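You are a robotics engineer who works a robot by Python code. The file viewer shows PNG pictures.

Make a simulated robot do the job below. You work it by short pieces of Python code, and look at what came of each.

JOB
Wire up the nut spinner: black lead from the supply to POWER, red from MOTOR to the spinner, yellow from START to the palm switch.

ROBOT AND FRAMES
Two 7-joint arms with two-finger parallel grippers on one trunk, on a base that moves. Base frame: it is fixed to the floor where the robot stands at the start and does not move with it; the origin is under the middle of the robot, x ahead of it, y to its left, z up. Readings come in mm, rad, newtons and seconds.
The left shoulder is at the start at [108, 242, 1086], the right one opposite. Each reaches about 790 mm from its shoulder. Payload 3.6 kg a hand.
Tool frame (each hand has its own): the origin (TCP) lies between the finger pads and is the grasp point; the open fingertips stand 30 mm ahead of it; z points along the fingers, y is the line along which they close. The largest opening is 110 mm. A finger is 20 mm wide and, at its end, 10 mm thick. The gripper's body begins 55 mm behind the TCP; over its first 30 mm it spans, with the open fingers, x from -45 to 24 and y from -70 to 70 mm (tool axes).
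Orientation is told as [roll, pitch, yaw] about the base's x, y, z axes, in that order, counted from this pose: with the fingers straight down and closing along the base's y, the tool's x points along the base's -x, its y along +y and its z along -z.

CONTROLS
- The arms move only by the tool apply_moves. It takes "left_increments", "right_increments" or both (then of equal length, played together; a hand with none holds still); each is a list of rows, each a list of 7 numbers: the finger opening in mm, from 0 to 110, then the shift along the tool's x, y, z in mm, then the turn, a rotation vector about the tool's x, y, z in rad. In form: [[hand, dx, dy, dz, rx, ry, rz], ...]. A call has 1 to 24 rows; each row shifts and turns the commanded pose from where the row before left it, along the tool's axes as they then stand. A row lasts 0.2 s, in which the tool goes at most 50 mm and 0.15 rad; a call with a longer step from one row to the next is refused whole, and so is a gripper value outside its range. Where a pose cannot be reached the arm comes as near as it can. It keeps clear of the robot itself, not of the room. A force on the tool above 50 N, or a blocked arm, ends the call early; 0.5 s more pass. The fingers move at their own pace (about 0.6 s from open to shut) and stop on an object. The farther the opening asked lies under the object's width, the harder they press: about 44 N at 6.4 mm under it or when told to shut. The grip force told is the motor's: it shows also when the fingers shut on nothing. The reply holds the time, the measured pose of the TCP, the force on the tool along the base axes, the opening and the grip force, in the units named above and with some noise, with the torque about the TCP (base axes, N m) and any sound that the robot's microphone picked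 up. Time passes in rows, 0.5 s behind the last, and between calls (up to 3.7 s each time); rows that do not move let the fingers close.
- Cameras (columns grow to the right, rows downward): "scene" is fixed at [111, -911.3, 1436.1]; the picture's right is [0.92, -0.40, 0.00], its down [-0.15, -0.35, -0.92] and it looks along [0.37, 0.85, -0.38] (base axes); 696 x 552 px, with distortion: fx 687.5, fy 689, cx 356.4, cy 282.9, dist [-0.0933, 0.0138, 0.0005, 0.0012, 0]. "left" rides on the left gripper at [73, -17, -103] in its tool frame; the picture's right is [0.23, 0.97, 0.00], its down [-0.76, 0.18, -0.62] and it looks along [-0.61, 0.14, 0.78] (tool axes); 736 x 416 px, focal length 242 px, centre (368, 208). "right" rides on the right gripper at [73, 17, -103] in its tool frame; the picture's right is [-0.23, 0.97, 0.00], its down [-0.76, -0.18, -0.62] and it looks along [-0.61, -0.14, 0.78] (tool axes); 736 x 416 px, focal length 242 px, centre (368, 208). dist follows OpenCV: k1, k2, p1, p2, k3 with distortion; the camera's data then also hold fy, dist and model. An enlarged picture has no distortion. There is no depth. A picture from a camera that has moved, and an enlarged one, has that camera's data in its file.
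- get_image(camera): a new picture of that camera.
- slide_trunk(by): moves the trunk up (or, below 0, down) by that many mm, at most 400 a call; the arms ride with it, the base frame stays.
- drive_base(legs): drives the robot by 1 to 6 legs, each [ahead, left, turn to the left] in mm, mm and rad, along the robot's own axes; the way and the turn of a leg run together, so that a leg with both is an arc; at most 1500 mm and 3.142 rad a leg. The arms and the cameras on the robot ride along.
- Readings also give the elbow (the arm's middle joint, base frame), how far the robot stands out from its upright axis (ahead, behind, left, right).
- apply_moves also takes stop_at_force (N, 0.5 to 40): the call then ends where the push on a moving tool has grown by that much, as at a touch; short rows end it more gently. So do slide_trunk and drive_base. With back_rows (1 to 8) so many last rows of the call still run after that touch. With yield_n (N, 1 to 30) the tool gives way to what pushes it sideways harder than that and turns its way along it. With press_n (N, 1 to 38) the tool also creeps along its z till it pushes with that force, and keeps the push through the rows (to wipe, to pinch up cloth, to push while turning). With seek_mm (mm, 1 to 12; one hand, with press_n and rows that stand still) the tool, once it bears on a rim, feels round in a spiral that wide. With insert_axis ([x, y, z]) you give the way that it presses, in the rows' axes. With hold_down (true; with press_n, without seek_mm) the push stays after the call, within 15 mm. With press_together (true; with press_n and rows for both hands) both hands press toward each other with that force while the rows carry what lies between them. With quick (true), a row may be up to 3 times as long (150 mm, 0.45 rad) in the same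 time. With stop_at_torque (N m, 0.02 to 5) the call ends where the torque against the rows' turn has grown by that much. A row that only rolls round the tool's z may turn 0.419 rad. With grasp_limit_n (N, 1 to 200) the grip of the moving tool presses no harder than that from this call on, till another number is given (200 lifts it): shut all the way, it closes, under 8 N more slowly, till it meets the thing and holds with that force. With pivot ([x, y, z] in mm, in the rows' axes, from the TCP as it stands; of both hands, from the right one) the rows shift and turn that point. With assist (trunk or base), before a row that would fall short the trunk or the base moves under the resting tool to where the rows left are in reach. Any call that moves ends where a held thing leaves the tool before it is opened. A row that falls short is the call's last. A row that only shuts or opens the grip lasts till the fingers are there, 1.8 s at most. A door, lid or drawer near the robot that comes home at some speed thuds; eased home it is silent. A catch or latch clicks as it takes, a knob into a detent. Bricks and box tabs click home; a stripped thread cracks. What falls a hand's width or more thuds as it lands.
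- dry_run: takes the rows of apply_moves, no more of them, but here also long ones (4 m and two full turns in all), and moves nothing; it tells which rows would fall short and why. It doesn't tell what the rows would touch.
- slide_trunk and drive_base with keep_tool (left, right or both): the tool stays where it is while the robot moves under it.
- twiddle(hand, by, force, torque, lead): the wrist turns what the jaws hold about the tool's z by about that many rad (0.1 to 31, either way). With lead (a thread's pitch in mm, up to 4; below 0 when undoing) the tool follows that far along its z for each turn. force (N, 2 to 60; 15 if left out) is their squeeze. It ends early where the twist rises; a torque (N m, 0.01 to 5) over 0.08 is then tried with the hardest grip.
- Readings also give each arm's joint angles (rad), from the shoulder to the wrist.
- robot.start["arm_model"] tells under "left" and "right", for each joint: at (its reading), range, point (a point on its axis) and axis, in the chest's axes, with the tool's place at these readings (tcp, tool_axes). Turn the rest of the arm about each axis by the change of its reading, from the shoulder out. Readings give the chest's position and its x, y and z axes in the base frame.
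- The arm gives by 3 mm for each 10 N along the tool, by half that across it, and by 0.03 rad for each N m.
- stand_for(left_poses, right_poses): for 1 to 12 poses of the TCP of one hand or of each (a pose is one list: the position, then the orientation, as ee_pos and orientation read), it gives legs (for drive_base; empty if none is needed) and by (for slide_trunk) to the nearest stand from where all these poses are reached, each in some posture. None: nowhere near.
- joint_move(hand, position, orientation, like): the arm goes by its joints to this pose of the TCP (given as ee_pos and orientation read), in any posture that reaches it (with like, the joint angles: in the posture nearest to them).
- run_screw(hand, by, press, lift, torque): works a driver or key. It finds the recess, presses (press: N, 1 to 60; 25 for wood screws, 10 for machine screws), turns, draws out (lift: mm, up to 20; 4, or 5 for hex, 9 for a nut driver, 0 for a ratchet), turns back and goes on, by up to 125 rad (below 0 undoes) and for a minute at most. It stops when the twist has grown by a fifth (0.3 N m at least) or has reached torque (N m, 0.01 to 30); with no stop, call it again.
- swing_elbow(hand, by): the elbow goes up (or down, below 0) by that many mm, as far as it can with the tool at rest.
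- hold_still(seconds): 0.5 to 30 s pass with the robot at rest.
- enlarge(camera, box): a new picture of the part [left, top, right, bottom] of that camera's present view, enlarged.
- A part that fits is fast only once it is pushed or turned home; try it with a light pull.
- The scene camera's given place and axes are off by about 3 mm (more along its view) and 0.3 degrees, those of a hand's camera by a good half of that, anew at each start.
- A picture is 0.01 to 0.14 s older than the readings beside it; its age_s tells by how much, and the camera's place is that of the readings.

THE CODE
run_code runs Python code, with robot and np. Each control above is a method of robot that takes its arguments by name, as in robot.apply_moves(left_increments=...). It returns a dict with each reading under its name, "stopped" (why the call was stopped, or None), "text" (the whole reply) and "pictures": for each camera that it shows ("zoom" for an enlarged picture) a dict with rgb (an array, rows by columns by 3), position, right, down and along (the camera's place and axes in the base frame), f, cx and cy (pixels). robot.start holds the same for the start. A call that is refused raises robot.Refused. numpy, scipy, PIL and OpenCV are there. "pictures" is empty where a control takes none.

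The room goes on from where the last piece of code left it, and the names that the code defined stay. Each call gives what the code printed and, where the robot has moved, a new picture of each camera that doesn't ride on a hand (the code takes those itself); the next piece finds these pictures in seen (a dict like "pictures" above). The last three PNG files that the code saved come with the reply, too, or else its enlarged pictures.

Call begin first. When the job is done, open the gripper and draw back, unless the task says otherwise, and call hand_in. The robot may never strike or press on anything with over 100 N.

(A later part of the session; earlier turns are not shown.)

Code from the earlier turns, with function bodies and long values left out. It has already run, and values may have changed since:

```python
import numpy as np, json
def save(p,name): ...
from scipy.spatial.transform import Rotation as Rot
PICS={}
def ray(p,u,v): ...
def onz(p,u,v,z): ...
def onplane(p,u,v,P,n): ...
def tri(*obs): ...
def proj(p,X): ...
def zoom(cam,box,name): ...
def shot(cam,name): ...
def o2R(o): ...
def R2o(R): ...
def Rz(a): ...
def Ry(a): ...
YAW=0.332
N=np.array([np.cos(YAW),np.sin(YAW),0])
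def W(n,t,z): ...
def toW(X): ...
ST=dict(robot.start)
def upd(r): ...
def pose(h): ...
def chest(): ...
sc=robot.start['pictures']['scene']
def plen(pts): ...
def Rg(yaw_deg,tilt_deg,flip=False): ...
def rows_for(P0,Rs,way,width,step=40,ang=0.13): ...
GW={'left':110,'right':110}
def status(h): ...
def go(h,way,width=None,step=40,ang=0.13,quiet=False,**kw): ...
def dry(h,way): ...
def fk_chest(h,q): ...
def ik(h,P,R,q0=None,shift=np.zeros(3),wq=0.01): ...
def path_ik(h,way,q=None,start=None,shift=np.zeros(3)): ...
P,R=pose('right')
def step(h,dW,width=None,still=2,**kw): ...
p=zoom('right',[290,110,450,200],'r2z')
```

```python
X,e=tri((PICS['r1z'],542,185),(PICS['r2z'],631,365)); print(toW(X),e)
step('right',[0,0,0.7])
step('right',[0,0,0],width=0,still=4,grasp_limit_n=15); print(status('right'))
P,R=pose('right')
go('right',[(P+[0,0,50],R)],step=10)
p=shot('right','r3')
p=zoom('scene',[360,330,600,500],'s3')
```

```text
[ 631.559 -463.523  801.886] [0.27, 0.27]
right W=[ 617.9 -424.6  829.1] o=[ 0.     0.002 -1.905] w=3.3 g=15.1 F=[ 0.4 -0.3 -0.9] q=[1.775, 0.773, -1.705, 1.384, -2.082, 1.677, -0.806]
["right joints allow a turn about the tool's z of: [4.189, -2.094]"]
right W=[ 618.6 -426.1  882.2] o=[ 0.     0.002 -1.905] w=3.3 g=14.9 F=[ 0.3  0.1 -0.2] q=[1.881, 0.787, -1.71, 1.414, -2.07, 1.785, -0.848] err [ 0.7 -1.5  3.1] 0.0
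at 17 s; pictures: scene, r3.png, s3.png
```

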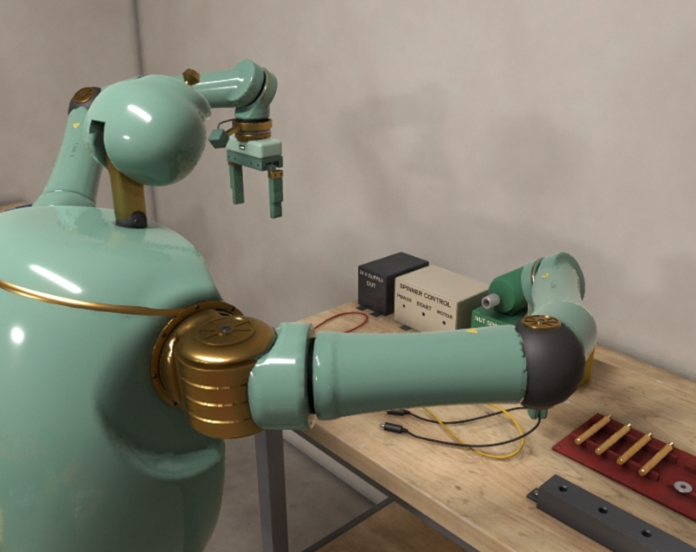

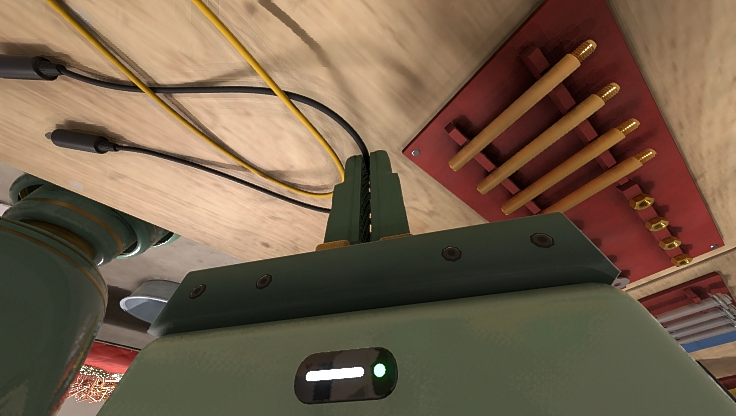

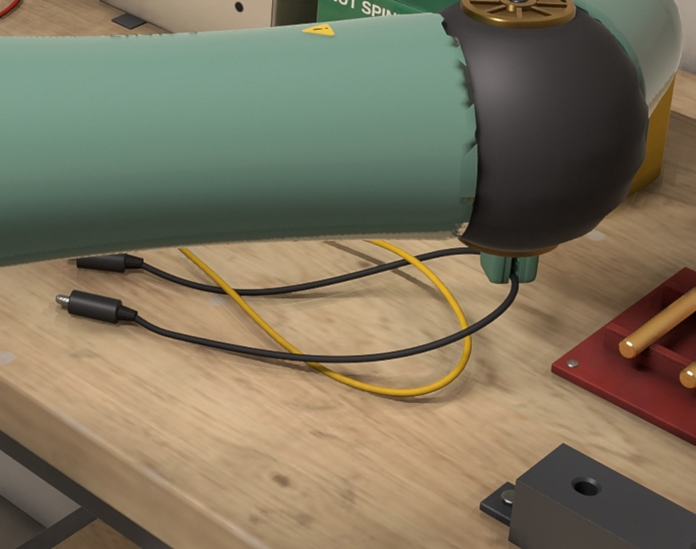

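```python
go('right',[(W(610,-426,1000),Rg(-128,0))],step=10)
p=shot('right','r3')
p=shot('left','l3')
p=zoom('scene',[360,330,600,500],'s3')
```

```text
["right joints allow a turn about the tool's z of: [4.363, -2.094]"]
right W=[ 608.6 -425.2  998.2] o=[ 0.001  0.    -1.905] w=3.3 g=15.3 F=[ 0.7 -0.1 -0.7] q=[2.136, 0.775, -1.742, 1.396, -2.044, 2.039, -0.983] err [-1.4  0.8 -1.8] 0.003
at 21 s; pictures: scene, r3.png, l3.png, s3.png
```

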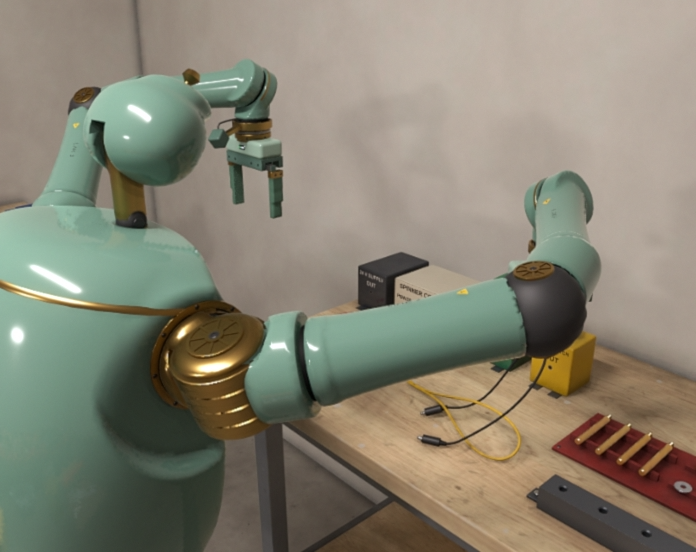

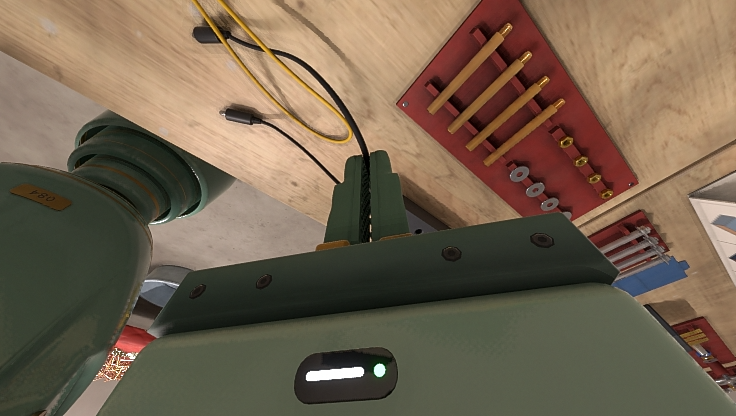

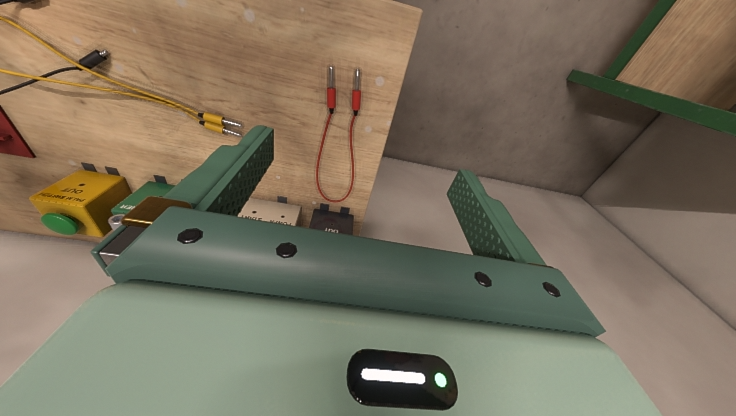

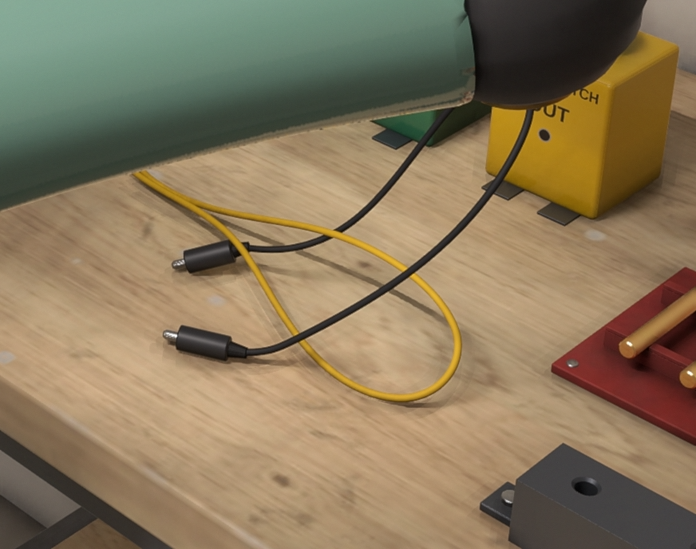

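```python
go('right',[(W(610,-426,1070),Rg(-128,0))],step=6)
p=shot('right','r3')
p=zoom('scene',[360,330,600,500],'s3')
```

```text
["right joints allow a turn about the tool's z of: [4.538, -1.92]"]
right W=[ 609.6 -423.4 1070.1] o=[-0.001  0.002 -1.897] w=3.3 g=14.8 F=[-0.6  0.5  0.3] q=[2.299, 0.705, -1.794, 1.272, -2.03, 2.197, -1.14] err [-0.4  2.6  0.1] 0.005
at 24 s; pictures: scene, r3.png, s3.png
```

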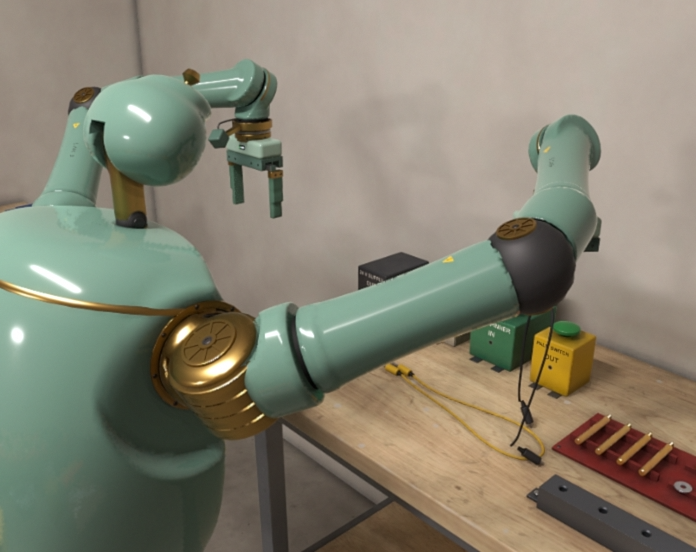

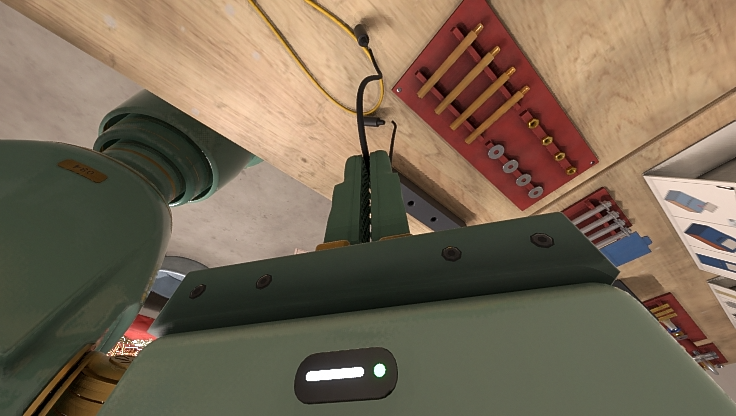

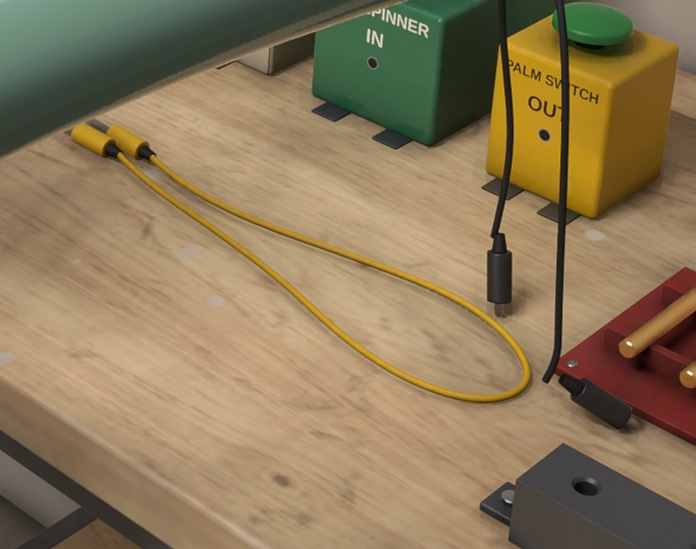

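```python
upd(robot.hold_still(seconds=2)); print(status('right'))
p=shot('right','r3')
p=zoom('scene',[460,370,600,480],'s3')
p=zoom('right',[310,20,450,150],'r3z')
```

```text
right W=[ 609.6 -423.6 1069.8] o=[ 0.001  0.    -1.896] w=3.3 g=15.4 F=[-0.7 -0.1  0.7] q=[2.297, 0.707, -1.794, 1.274, -2.03, 2.197, -1.14]
at 28 s; pictures: scene, r3.png, s3.png, r3z.png
```

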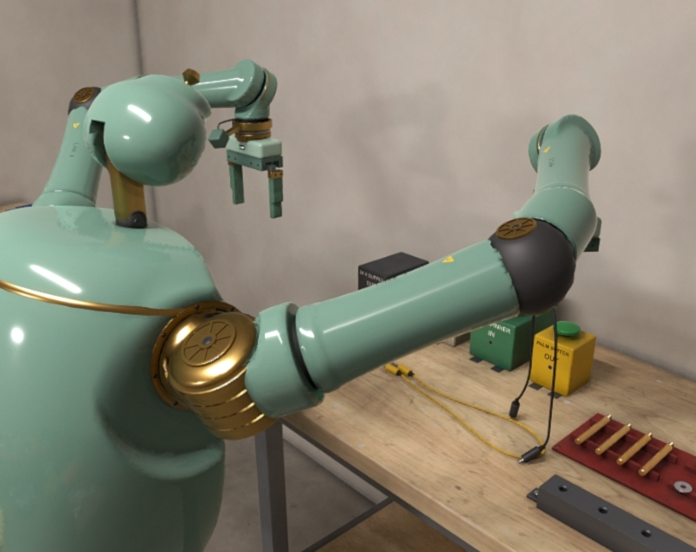

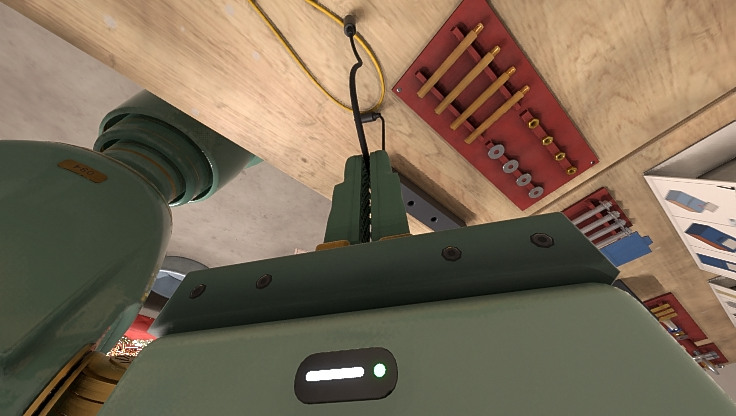

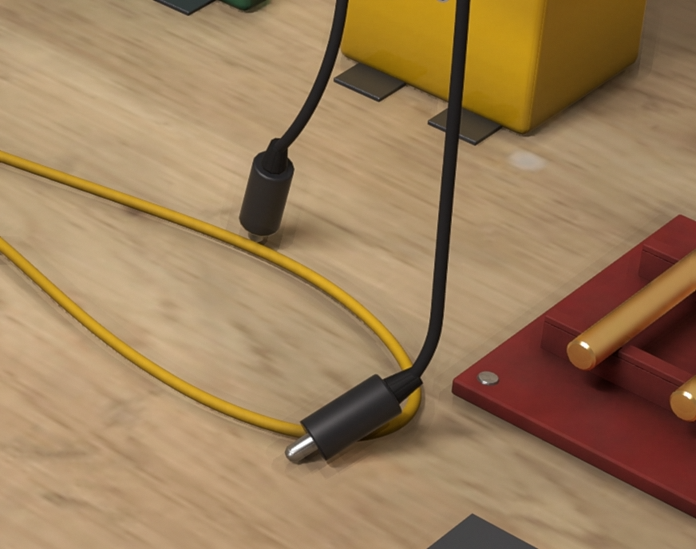

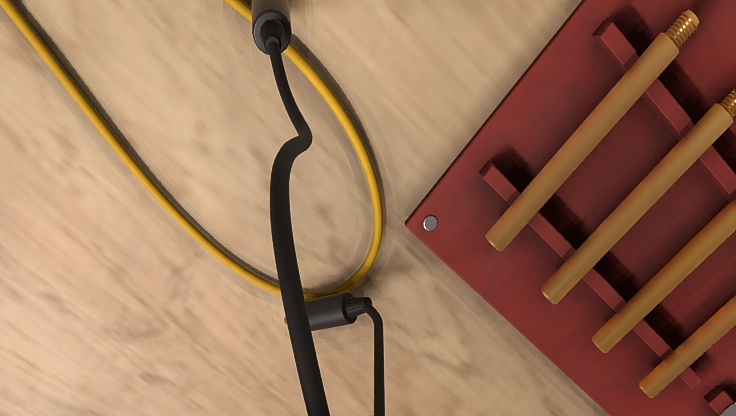

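```python
go('right',[(W(600,-400,1125),Rg(-128,0))],step=8)
print([toW(onz(PICS['l3'],570,77,z)).round() for z in (0,400,800,900)])
dry('left',[(W(510,120,1020),Rg(0,0)),(W(540,260,1020),Rg(0,0))])
path_ik('right',[(W(660,-200,1125),Rg(-200,0)),(W(670,-10,1125),Rg(-270,0)),(W(670,-10,1070),Rg(-270,0)),(W(430,-10,840),Rg(-270,0))])
dry('right',[(W(660,-200,1125),Rg(-200,0)),(W(670,-10,1125),Rg(-270,0))])
```

```text
["right joints allow a turn about the tool's z of: [4.538, -1.745]"]
right W=[ 600.7 -399.6 1125.9] o=[-0.001  0.002 -1.906] w=3.3 g=14.9 F=[-0.2  0.3 -1.1] q=[2.414, 0.623, -1.827, 1.203, -2.014, 2.32, -1.196] err [0.7 0.4 0.9] 0.005
[array([ 437., 1037.,    0.]), array([431., 729., 400.]), array([425., 421., 800.]), array([423., 344., 900.])]
every row is in reach
   [ 660. -200. 1125.] [ 2.28 -0.15 -1.93  0.3  -1.94  2.4  -0.12] 2.8
   [ 670.  -10. 1125.] [ 2.24 -0.4  -1.57  0.29 -2.    2.05  1.6 ] 90.1
   [ 670.  -10. 1070.] [ 2.15 -0.4  -1.58  0.32 -2.03  2.    1.65] 73.3
   [430. -10. 840.] [ 1.66 -0.13 -1.59  1.55 -2.34  1.91  2.62] 1.9
right hand would fall short: row 3, 4 (row 3: the arm is stretched; short by 91.0 mm and 0.593 rad; no clear posture reaches the last pose from here; it does with the base 200.0 mm ahead and 0.0 to the left; with assist the robot looks for a place from which the rows are in reach)
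at 31 s; pictures: scene
```

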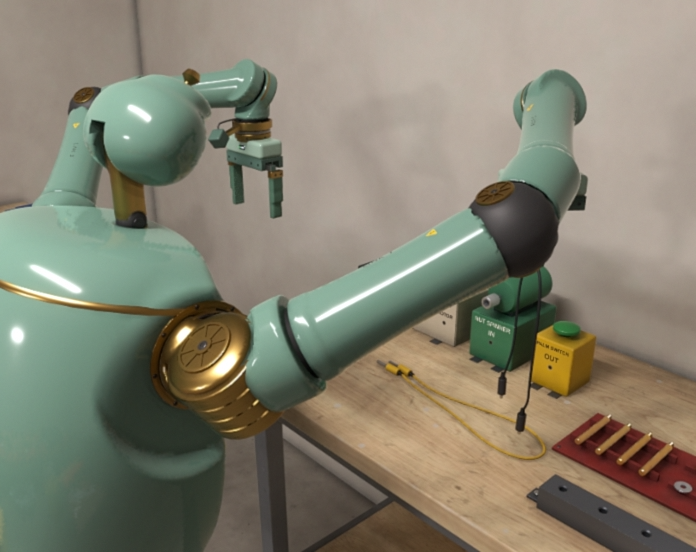

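```python
def lean(R,dir_deg,tilt_deg):
    a=YAW+np.radians(dir_deg); return Rz(a)@Ry(-np.radians(tilt_deg))@Rz(-a)@R
go('left',[(W(510,120,1020),Rg(0,0)),(W(540,250,1020),Rg(0,0))])
way=[(W(620,-250,1125),lean(Rg(-200,0),20,25)),(W(660,-10,1115),lean(Rg(-270,0),25,50))]
path_ik('right',way+[(W(660,-10,1060),lean(Rg(-270,0),25,50)),(W(560,-10,1000),lean(Rg(-270,0),25,30)),(W(430,-10,840),Rg(-270,0))])
dry('right',way)
```

```text
["left joints allow a turn about the tool's z of: [4.887, -1.92]"]
left W=[ 542.7  249.6 1021.1] o=[ 0.002 -0.002  0.332] w=110.1 g=0.0 F=[ 0.9  0.8 -0.7] q=[2.44, 1.054, -2.007, 1.655, 2.552, -2.035, 1.237] err [ 2.7 -0.4  1.1] 0.003
   [ 620. -250. 1125.] [ 2.28  0.53 -1.55  1.51 -2.02  1.81  0.79] 0.0
   [ 660.  -10. 1115.] [ 2.16 -0.01 -1.52  1.25 -2.33  1.35  2.57] 0.2
   [ 660.  -10. 1060.] [ 2.04  0.01 -1.54  1.34 -2.45  1.33  2.66] 0.3
   [ 560.  -10. 1000.] [ 2.01 -0.01 -1.52  1.52 -2.36  1.66  2.62] 0.2
   [430. -10. 840.] [ 1.66 -0.12 -1.59  1.55 -2.35  1.91  2.62] 0.2
every row is in reach
at 38 s; pictures: scene
```

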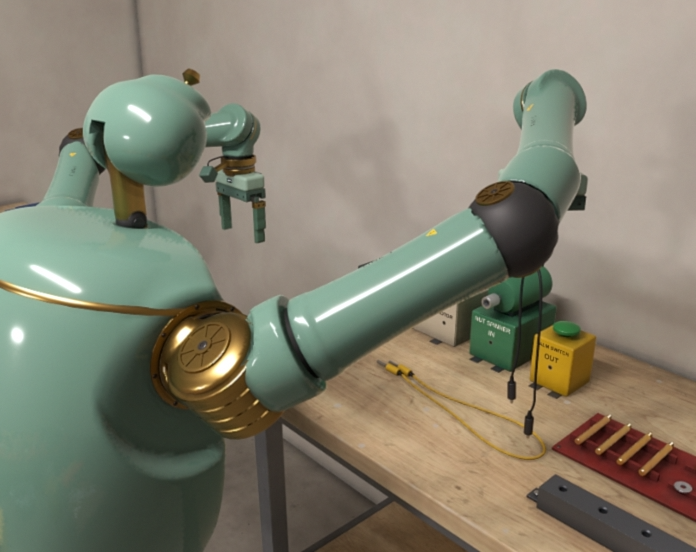

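```python
way=[(W(610,-250,1135),lean(Rg(-200,0),20,25)),(W(640,-15,1120),lean(Rg(-270,0),25,45))]
go('right',way,step=12,ang=0.07)
upd(robot.hold_still(seconds=4))
p=shot('left','l4'); p=shot('right','r4')
```

```text
["right joints allow a turn about the tool's z of: [2.094, -4.189]"]
["right joints allow a turn about the tool's z of: [0.698, -5.585]"]
right W=[ 637.9  -16.  1117.4] o=[-0.738 -0.297  2.029] w=3.3 g=15.3 F=[-0.1 -0.4 -0.5] q=[2.012, -0.021, -1.281, 1.292, -2.562, 1.663, 2.363] err [-2.1 -1.  -2.6] 0.01
at 56 s; pictures: scene, l4.png, r4.png
```

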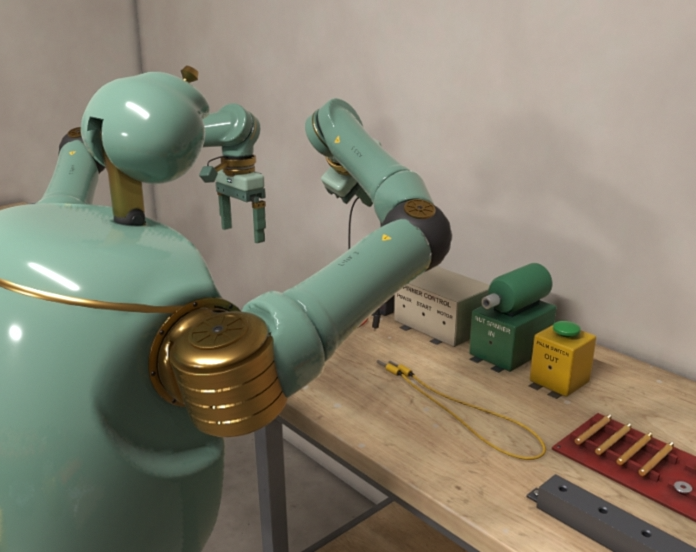

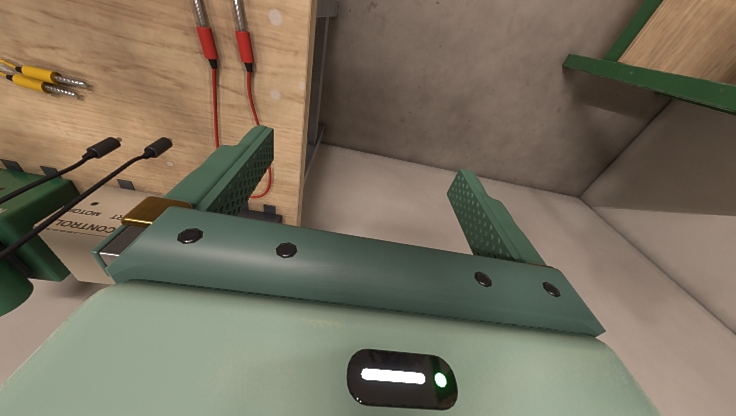

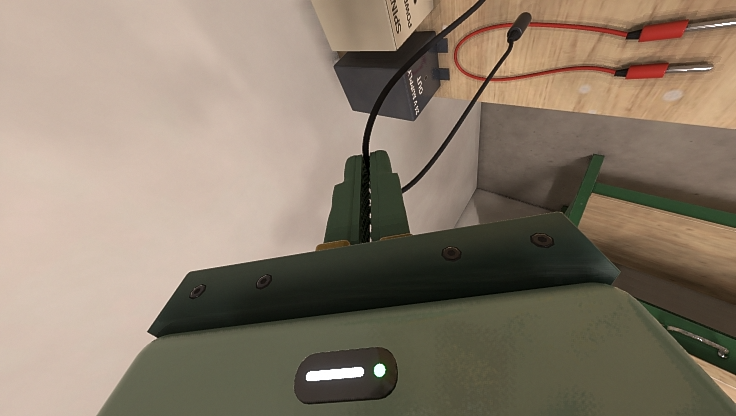

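```python
X,e=tri((PICS['l4'],160,146),(PICS['r4'],521,25)); print(toW(X),e)
print(toW(onplane(PICS['l4'],105,146,X,N)),toW(onz(PICS['l4'],105,146,X[2])))
print('yellow tips',toW(onz(PICS['l4'],90,86,804)),toW(onz(PICS['l4'],82,97,804)))
print('red',[toW(onz(PICS['r4'],u,v,801)).round() for u,v in [(457,55),(500,26),(630,35),(620,72),(490,80)]])
X,e=tri((PICS['l3'],570,77),(PICS['l4'],567,60)); print('shelf corner',toW(X),e)
```

```text
[641.404  27.569 865.187] [3.86, 3.86]
[641.404 -18.943 879.44 ] [651.409 -33.527 865.187]
yellow tips [611.417 -80.495 804.   ] [627.878 -96.05  804.   ]
red [array([743.,  96., 801.]), array([686.,  60., 801.]), array([559.,  75., 801.]), array([552., 114., 801.]), array([692., 133., 801.])]
shelf corner [432.582 941.66  128.215] [3.26, 3.26]
at 56 s; pictures: none, as the robot has not moved
```

```python
def tipto(F,R,d=30): return (F-R@np.array([0,0,d]),R)
way=[tipto(W(655,-8,1050),lean(Rg(-270,0),25,45)),tipto(W(580,-8,1000),lean(Rg(-270,0),25,35))]
go('right',way,step=8,ang=0.05)
p=shot('left','l5')
way=[tipto(W(490,-8,905),lean(Rg(-270,0),25,18)),tipto(W(435,-8,830),Rg(-270,0))]
go('right',way,step=10,ang=0.05)
p=shot('left','l6'); p=shot('right','r6')
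```

```text
["right joints allow a turn about the tool's z of: [0.524, -5.934]"]
right W=[ 565.7  -15.6 1023.8] o=[-0.568 -0.244  1.976] w=3.3 g=15.5 F=[0.2 0.  0.1] q=[1.923, 0.019, -1.391, 1.571, -2.566, 1.777, 2.555] err [ 1.3 -0.4 -0.8] 0.003
["right joints allow a turn about the tool's z of: [0.698, -5.76]"]
right W=[434.   -7.8 860.6] o=[ 0.004 -0.002  1.903] w=3.3 g=14.8 F=[-1.3  0.8 -0.1] q=[1.674, -0.129, -1.545, 1.536, -2.356, 1.962, 2.583] err [-1.   0.2  0.6] 0.004
at 68 s; pictures: scene, l5.png, l6.png, r6.png
```

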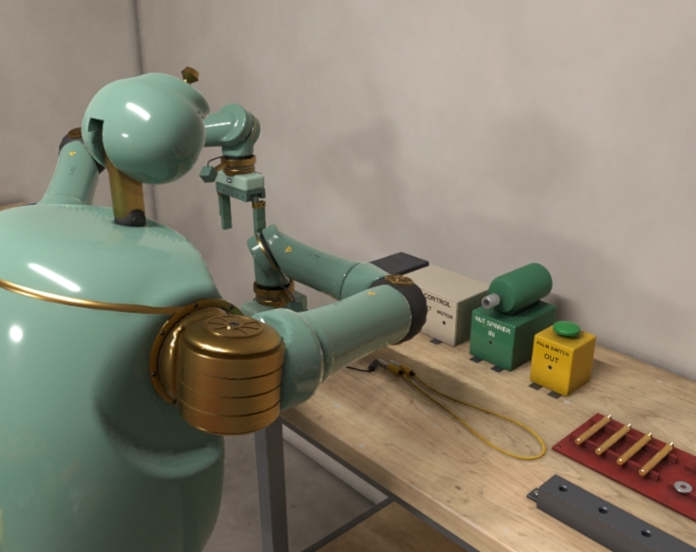

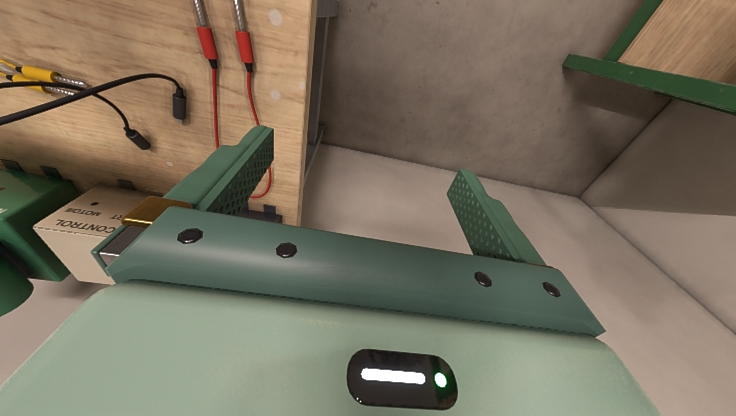

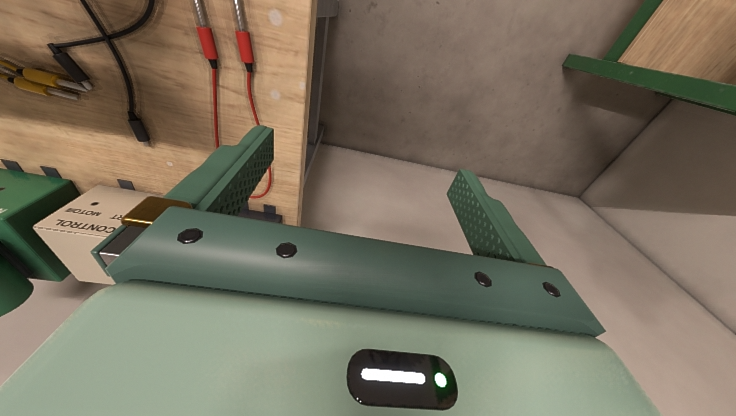

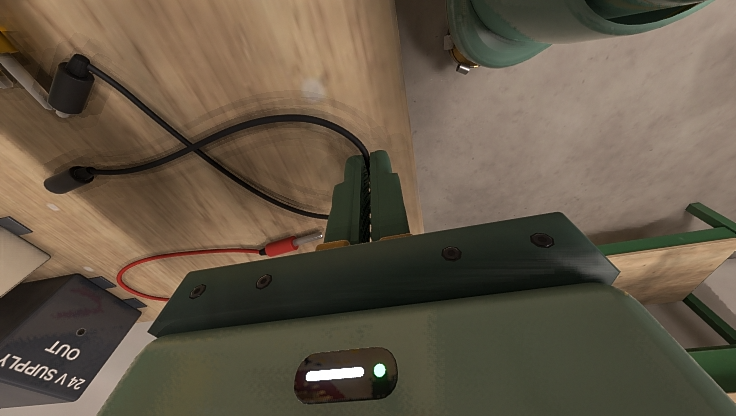

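```python
go('right',[(W(430,-8,833),Rg(-270,0))],step=8)
step('right',[0,0,0],width=20,still=3)
go('right',[(W(430,-8,930),Rg(-270,0))],step=20)
p=shot('right','r6')
go('right',[(W(500,-200,1020),Rg(-180,0)),(W(580,-330,1000),Rg(-90,0))])
p=shot('left','l6'); p=shot('right','r7')
```

```text
["right joints allow a turn about the tool's z of: [0.698, -5.76]"]
right W=[429.4  -7.6 833.3] o=[-0.003  0.004  1.902] w=3.3 g=14.8 F=[ 0.2  0.2 -0.2] q=[1.621, -0.129, -1.585, 1.534, -2.391, 1.923, 2.608] err [-0.6  0.4  0.3] 0.005
["right joints allow a turn about the tool's z of: [0.698, -5.585]"]
right W=[431.1  -8.1 929.1] o=[ 0.001 -0.004  1.911] w=20.4 g=0.1 F=[ 0.4  1.4 -0.1] q=[1.813, -0.131, -1.464, 1.555, -2.271, 2.059, 2.545] err [ 1.1 -0.1 -0.9] 0.009
["right joints allow a turn about the tool's z of: [4.538, -1.92]"]
["right joints allow a turn about the tool's z of: [4.712, -1.571]"]
right W=[ 578.3 -330.7  999.9] o=[ 0.004 -0.005 -1.239] w=20.4 g=0.1 F=[-0.7  0.1  0.7] q=[2.243, 0.646, -1.864, 1.574, -1.838, 1.874, -1.304] err [-1.7 -0.7 -0.1] 0.006
at 78 s; pictures: scene, r6.png, l6.png, r7.png
```

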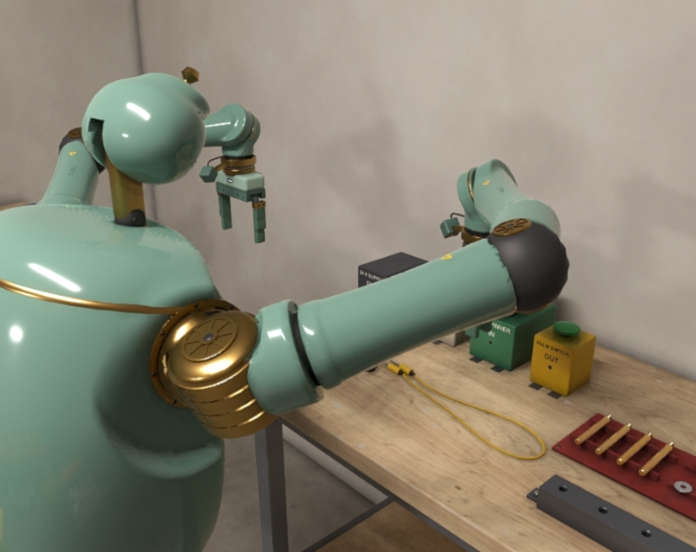

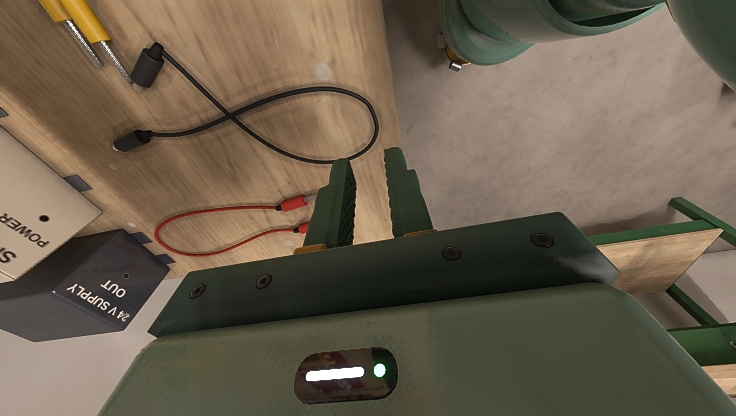

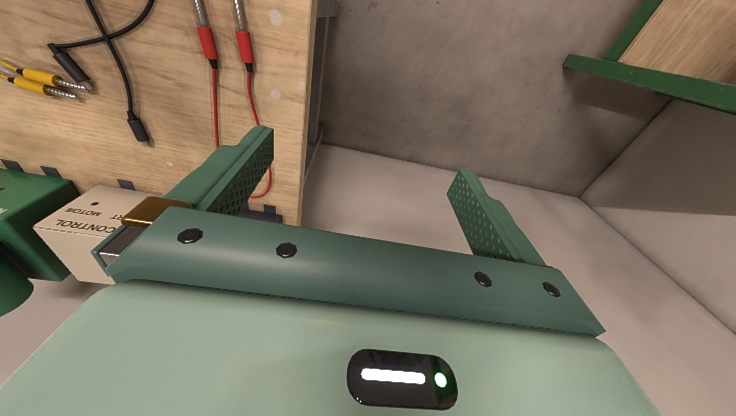

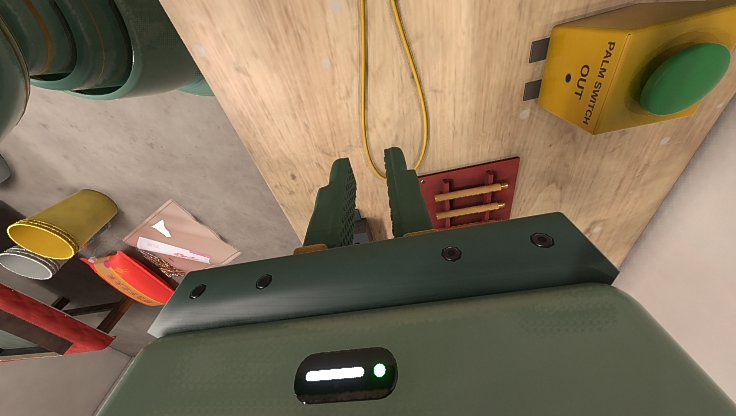

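```python
ZT=798.5
go('right',[(W(590,-440,900),Rg(-180,0))],width=16)
p=shot('right','r8')
print('bar foot',toW(onz(PICS['s_cross'],690,530,830)), toW(onz(sc,527,495,ZT)), toW(onz(sc,549,474,830)))
c=proj(p,W(590,-445,800)); print(c)
p=zoom('right',[c[0]-110,c[1]-62,c[0]+110,c[1]+62],'r8z')
```

```text
["right joints allow a turn about the tool's z of: [3.316, -3.142]"]
right W=[ 591.7 -439.6  901.3] o=[-0.003  0.    -2.812] w=15.7 g=0.0 F=[-0.1 -0.8  0.7] q=[1.983, 0.878, -1.803, 1.543, -2.009, 1.768, 0.094] err [1.7 0.4 1.3] 0.004
bar foot [ 512.775 -518.324  830.   ] [ 500.915 -494.706  798.5  ] [ 526.127 -509.975  830.   ]
[373.81  125.756]
at 81 s; pictures: scene, r8.png, r8z.png
```

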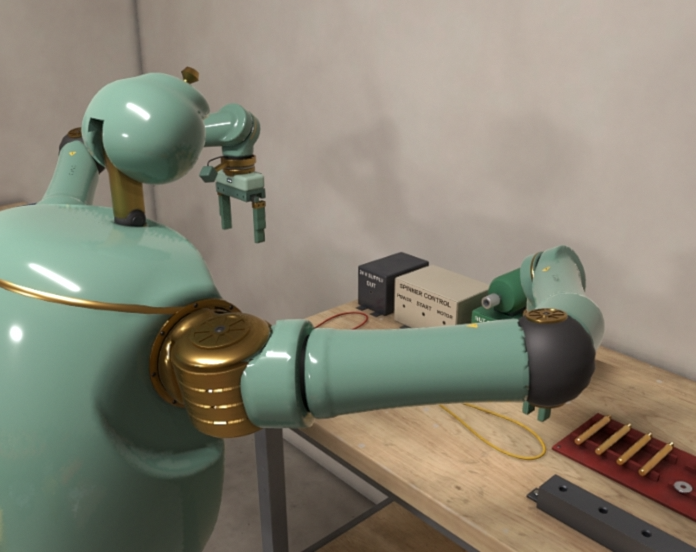

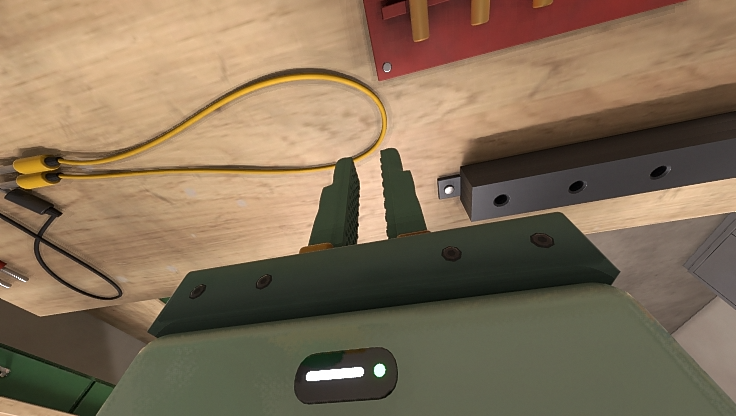

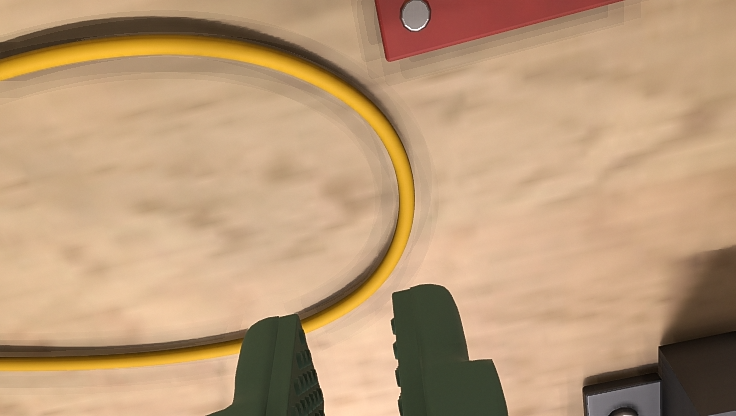

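```python
p=PICS['r8z']
pts=[toW(onz(p,u,v,800.5)) for u,v in [(400,160),(407,200),(398,245)]]; print(pts)
def fine(h,P,R,tol=0.6,n=3,**kw):
    for i in range(n):
        P0,_=pose(h)
        if np.linalg.norm(P0-P)<tol: break
        # rows add to the commanded pose: feed the measured error back
        go(h,[(P,R)],quiet=True,**kw)
    print(status(h),'err',toW(pose(h)[0]-P).round(1))
_go=go
def go(h,way,width=None,step=40,ang=0.13,quiet=False,**kw):
    if width is not None: GW[h]=width
    P0,Rs=pose(h); rows=rows_for(P0,Rs,way,GW[h],step,ang)
    for i in range(0,len(rows),24):
        r=upd(robot.apply_moves(**{h+'_increments':rows[i:i+24]},**kw))
        extra=[l for l in r['text'].split('\n') if not l.startswith(('left_','right_','time','trunk travel','robot x','stands out','chest','at ','left joints allow','right joints allow'))]
        if extra: print(extra)
        if r['stopped'] or any('out of reach' in l for l in extra): print('STOPPED'); break
    P,R=pose(h)
    if not quiet: print(status(h),'err',toW(P-way[-1][0]).round(1),round(float(Rot.from_matrix(R.T@way[-1][1]).magnitude()),3))
    return r
d=pts[2]-pts[0]; ya=np.degrees(np.arctan2(d[1],d[0])); ya=ya-360 if ya>0 else ya; print(ya)
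A=pts[1]; Rr=Rg(ya,0)
go('right',[(W(A[0],A[1],842),Rr)]); fine('right',W(A[0],A[1],838),Rr)
p=zoom('right',[290,110,450,200],'r9z')
go('right',[(W(A[0],A[1],827),Rr)],step=1,stop_at_force=2.5)
p=zoom('right',[290,110,450,200],'r9z2')
```

```text
[array([ 600.597, -454.593,  800.5  ]), array([ 590.695, -454.426,  800.5  ]), array([ 579.801, -449.976,  800.5  ])]
-192.51575229254814
right W=[ 589.3 -452.1  840.5] o=[ 0.004  0.    -3.031] w=15.7 g=0.0 F=[-1.  -0.9 -0.4] q=[1.841, 0.894, -1.782, 1.515, -2.044, 1.649, 0.333] err [-1.4  2.4 -1.5] 0.005
right W=[ 591.1 -455.1  837.8] o=[ 0.004  0.    -3.021] w=15.7 g=0.1 F=[ 0.2  0.  -0.1] q=[1.833, 0.89, -1.782, 1.506, -2.042, 1.642, 0.323] err [ 0.4 -0.7 -0.2]
["stopped in row 11 (right hand): the force on the tool changed by as much as was asked; the commanded pose now lies on the row's line, as far along as the tool got"]
STOPPED
right W=[ 591.  -452.3  828.9] o=[ 0.    -0.001 -3.027] w=15.6 g=0.1 F=[-1.  -0.6  2.6] q=[1.815, 0.887, -1.78, 1.503, -2.044, 1.627, 0.339] err [0.3 2.1 1.9] 0.001
at 87 s; pictures: scene, r9z.png, r9z2.png
```

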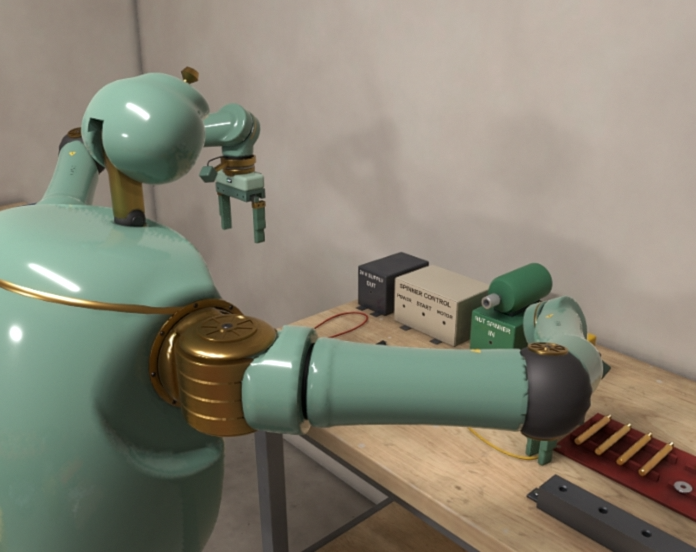

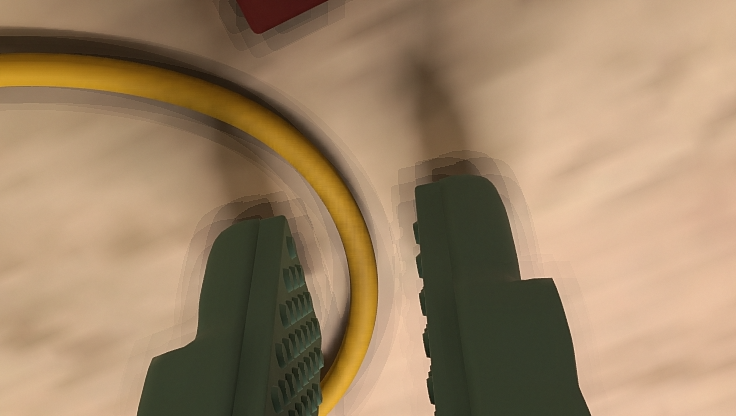

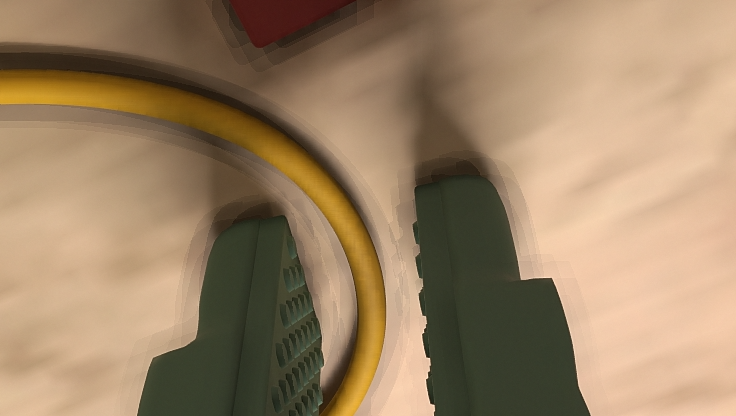

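```python
step('right',[0,0,0.9])
step('right',[0,0,0],width=0,still=4,grasp_limit_n=15); print(status('right'))
P,R=pose('right')
go('right',[(W(595,-435,900),R),(W(610,-370,1030),R)],step=10)
p=shot('left','l7')
way=[tipto(W(640,-330,1130),lean(Rg(-215,0),0,25)),tipto(W(670,-320,1200),lean(Rg(-235,0),0,42))]
path_ik('right',way+[tipto(W(670,-320,1225),lean(Rg(-235,0),0,45))]); dry('right',way)
```

```text
right W=[ 592.8 -451.9  830.1] o=[ 0.002 -0.003 -3.027] w=2.9 g=16.9 F=[ 0.5 -0.1 -0.8] q=[1.817, 0.881, -1.78, 1.497, -2.044, 1.63, 0.335]
right W=[ 607.7 -371.6 1032.3] o=[ 0.002 -0.003 -3.027] w=2.9 g=16.8 F=[-0.8  0.6 -0.5] q=[2.206, 0.654, -1.761, 1.372, -1.983, 2.075, 0.211] err [-2.3 -1.6  2.3] 0.0
   [ 627. -330. 1157.] [ 2.39  0.62 -1.65  1.45 -2.08  1.92  0.81] 0.0
   [ 650. -320. 1222.] [ 2.45  0.6  -1.61  1.46 -2.18  1.76  1.28] 0.0
   [ 649. -320. 1246.] [ 2.49  0.59 -1.6   1.44 -2.19  1.75  1.27] 0.0
every row is in reach
at 94 s; pictures: scene, l7.png
```

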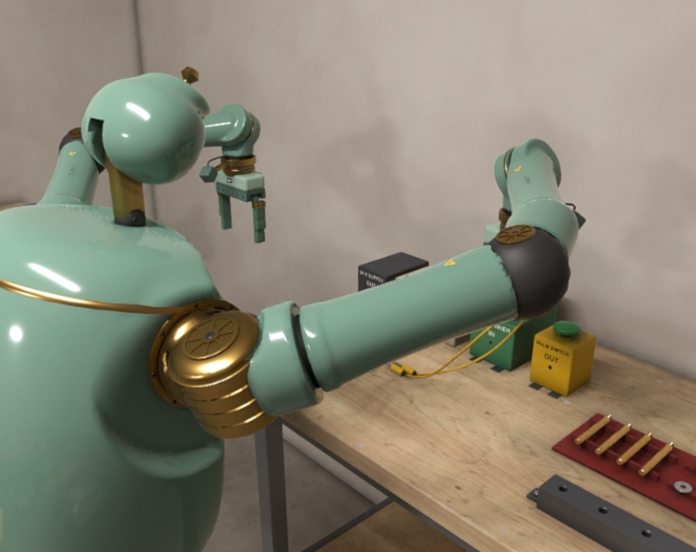

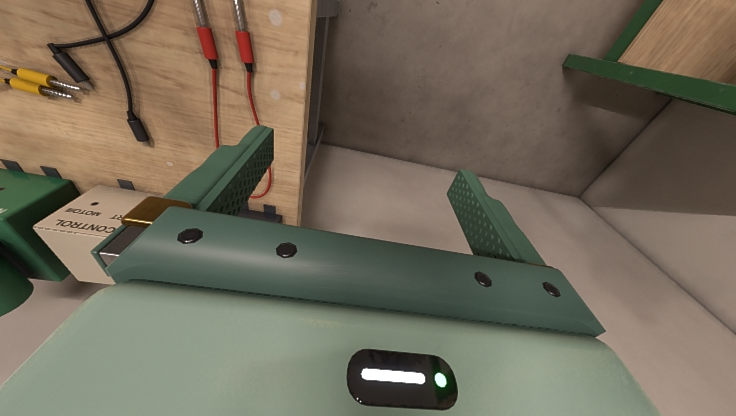

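```python
way=[tipto(W(640,-345,1110),lean(Rg(-215,0),0,25)),tipto(W(680,-335,1185),lean(Rg(-235,0),0,42))]
go('right',way,step=6,ang=0.05)
upd(robot.hold_still(seconds=2))
p=zoom('scene',[400,290,620,460],'s3')
```

```text
right W=[ 659.7 -336.7 1205.5] o=[-0.642  0.39   2.374] w=2.9 g=16.6 F=[-0.3  0.3 -0.6] q=[2.32, 0.642, -1.464, 1.482, -2.328, 1.831, 1.22] err [-0.2 -1.7 -1.8] 0.009
at 104 s; pictures: scene, s3.png
```

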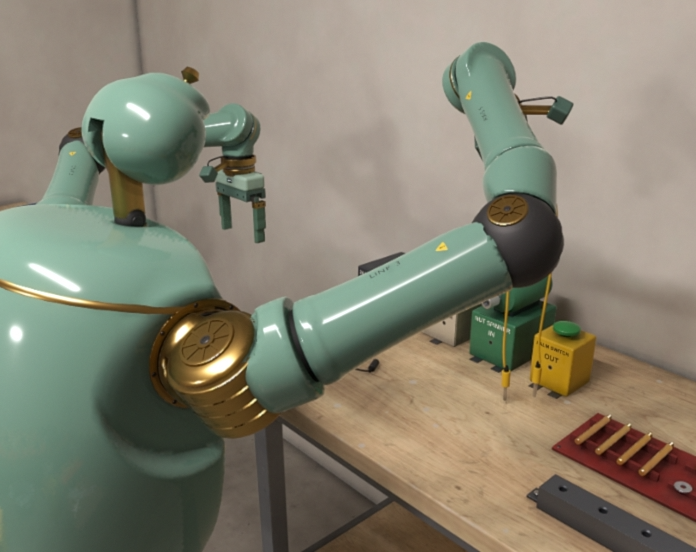

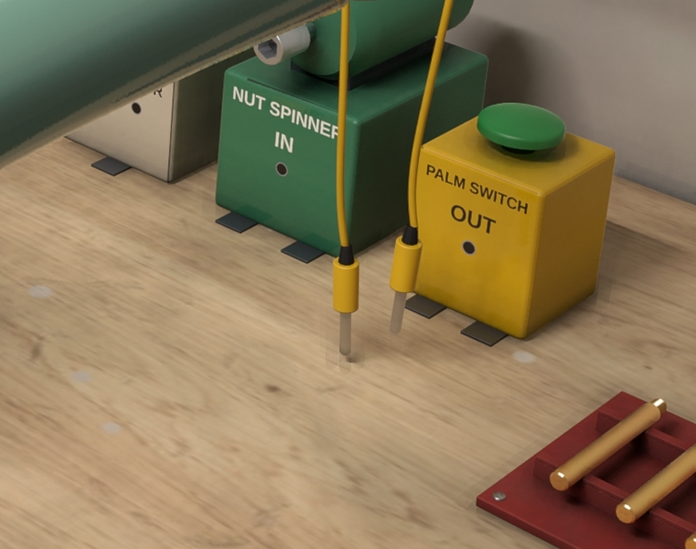

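```python
Rl=lean(Rg(-250,0),0,42)
go('right',[tipto(W(690,-335,1200),Rl),tipto(W(712,-335,1200),Rl)],step=3,ang=0.03)
upd(robot.hold_still(seconds=3))
way=[tipto(W(708,-335,1178),Rl),tipto(W(680,-342,1160),Rl),tipto(W(600,-362,1105),lean(Rg(-250,0),0,30))]
go('right',way,step=5,ang=0.04)
p=zoom('scene',[400,290,620,460],'s3')
way=[tipto(W(490,-390,990),lean(Rg(-252,0),0,12)),tipto(W(420,-410,890),Rg(-255,0))]
go('right',way,step=10,ang=0.05)
p=shot('right','r10')
```

```text
right W=[ 691.9 -333.6 1222.9] o=[-0.705  0.238  2.174] w=2.9 g=16.8 F=[ 0.3 -0.   0.3] q=[2.306, 0.536, -1.433, 1.265, -2.347, 1.827, 1.351] err [0.  1.4 0.6] 0.011
right W=[ 582.2 -361.9 1131.5] o=[-0.5    0.169  2.203] w=2.9 g=16.0 F=[-0.9  0.1 -0.3] q=[2.243, 0.841, -1.442, 1.806, -2.283, 2.002, 1.515] err [-2.8  0.1  0.5] 0.006
right W=[ 419.9 -411.   919.4] o=[ 0.007 -0.003  2.166] w=2.9 g=16.6 F=[0.  0.1 0.4] q=[1.873, 1.225, -1.548, 2.293, -2.15, 1.974, 1.721] err [-0.1 -1.  -0.6] 0.008
at 128 s; pictures: scene, s3.png, r10.png
```

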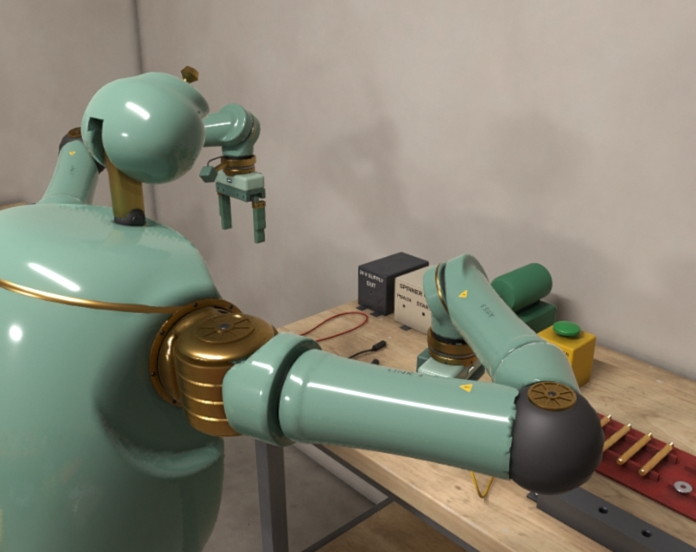

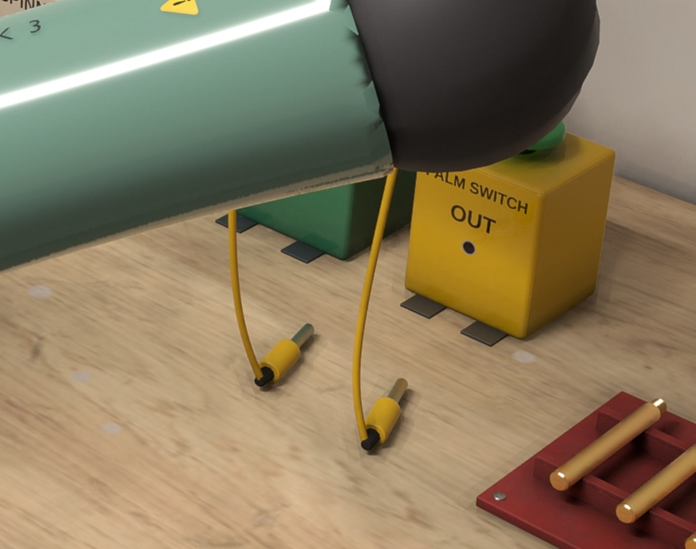

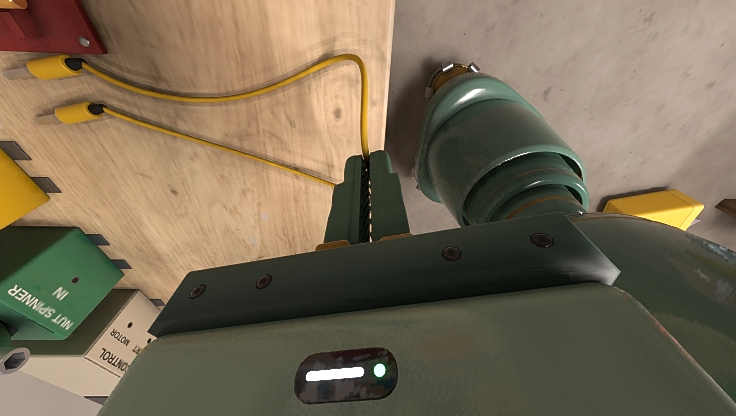

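```python
go('right',[(W(425,-385,835),Rg(-255,0))],step=8)
print(ST['right_elbow'])
step('right',[0,0,0],width=24,still=3)
go('right',[(W(430,-385,930),Rg(-255,0))],step=20)
go('right',[(W(520,-400,1040),Rg(-180,0))])
p=shot('right','r10')
path_ik('left',[(W(700,110,950),Rg(-90,0)),(W(743,96,830),Rg(-90,0)),(W(660,90,1070),Rg(-90,0))])
```

```text
right W=[ 426.3 -385.3  836.1] o=[0.002 0.005 2.166] w=2.9 g=16.5 F=[-0.2  0.5  0.8] q=[1.682, 1.115, -1.653, 2.267, -2.292, 1.756, 1.922] err [ 1.3 -0.3  1.1] 0.006
[475.5, -503.8, 1065.7]
right W=[ 431.9 -386.   933.4] o=[-0.004  0.     2.165] w=24.2 g=0.0 F=[ 0.4 -0.   0.1] q=[1.894, 1.127, -1.529, 2.269, -2.138, 1.998, 1.785] err [ 1.9 -1.   3.4] 0.004
right W=[ 518.2 -401.2 1038.7] o=[-0.001 -0.006 -2.817] w=24.2 g=0.0 F=[-0.1  0.   0. ] q=[2.257, 0.93, -1.703, 1.798, -2.005, 2.147, 0.126] err [-1.8 -1.2 -1.3] 0.01
   [700. 110. 950.] [ 1.83  0.38 -1.38  0.81  2.18 -2.14 -0.39] 0.1
   [743.  96. 830.] [ 1.68  0.07 -1.36  0.22  1.87 -1.73 -0.89] 17.0
   [ 660.   90. 1070.] [ 2.1   0.42 -1.52  0.96  2.57 -2.36 -0.11] 0.3
at 137 s; pictures: scene, r10.png
```

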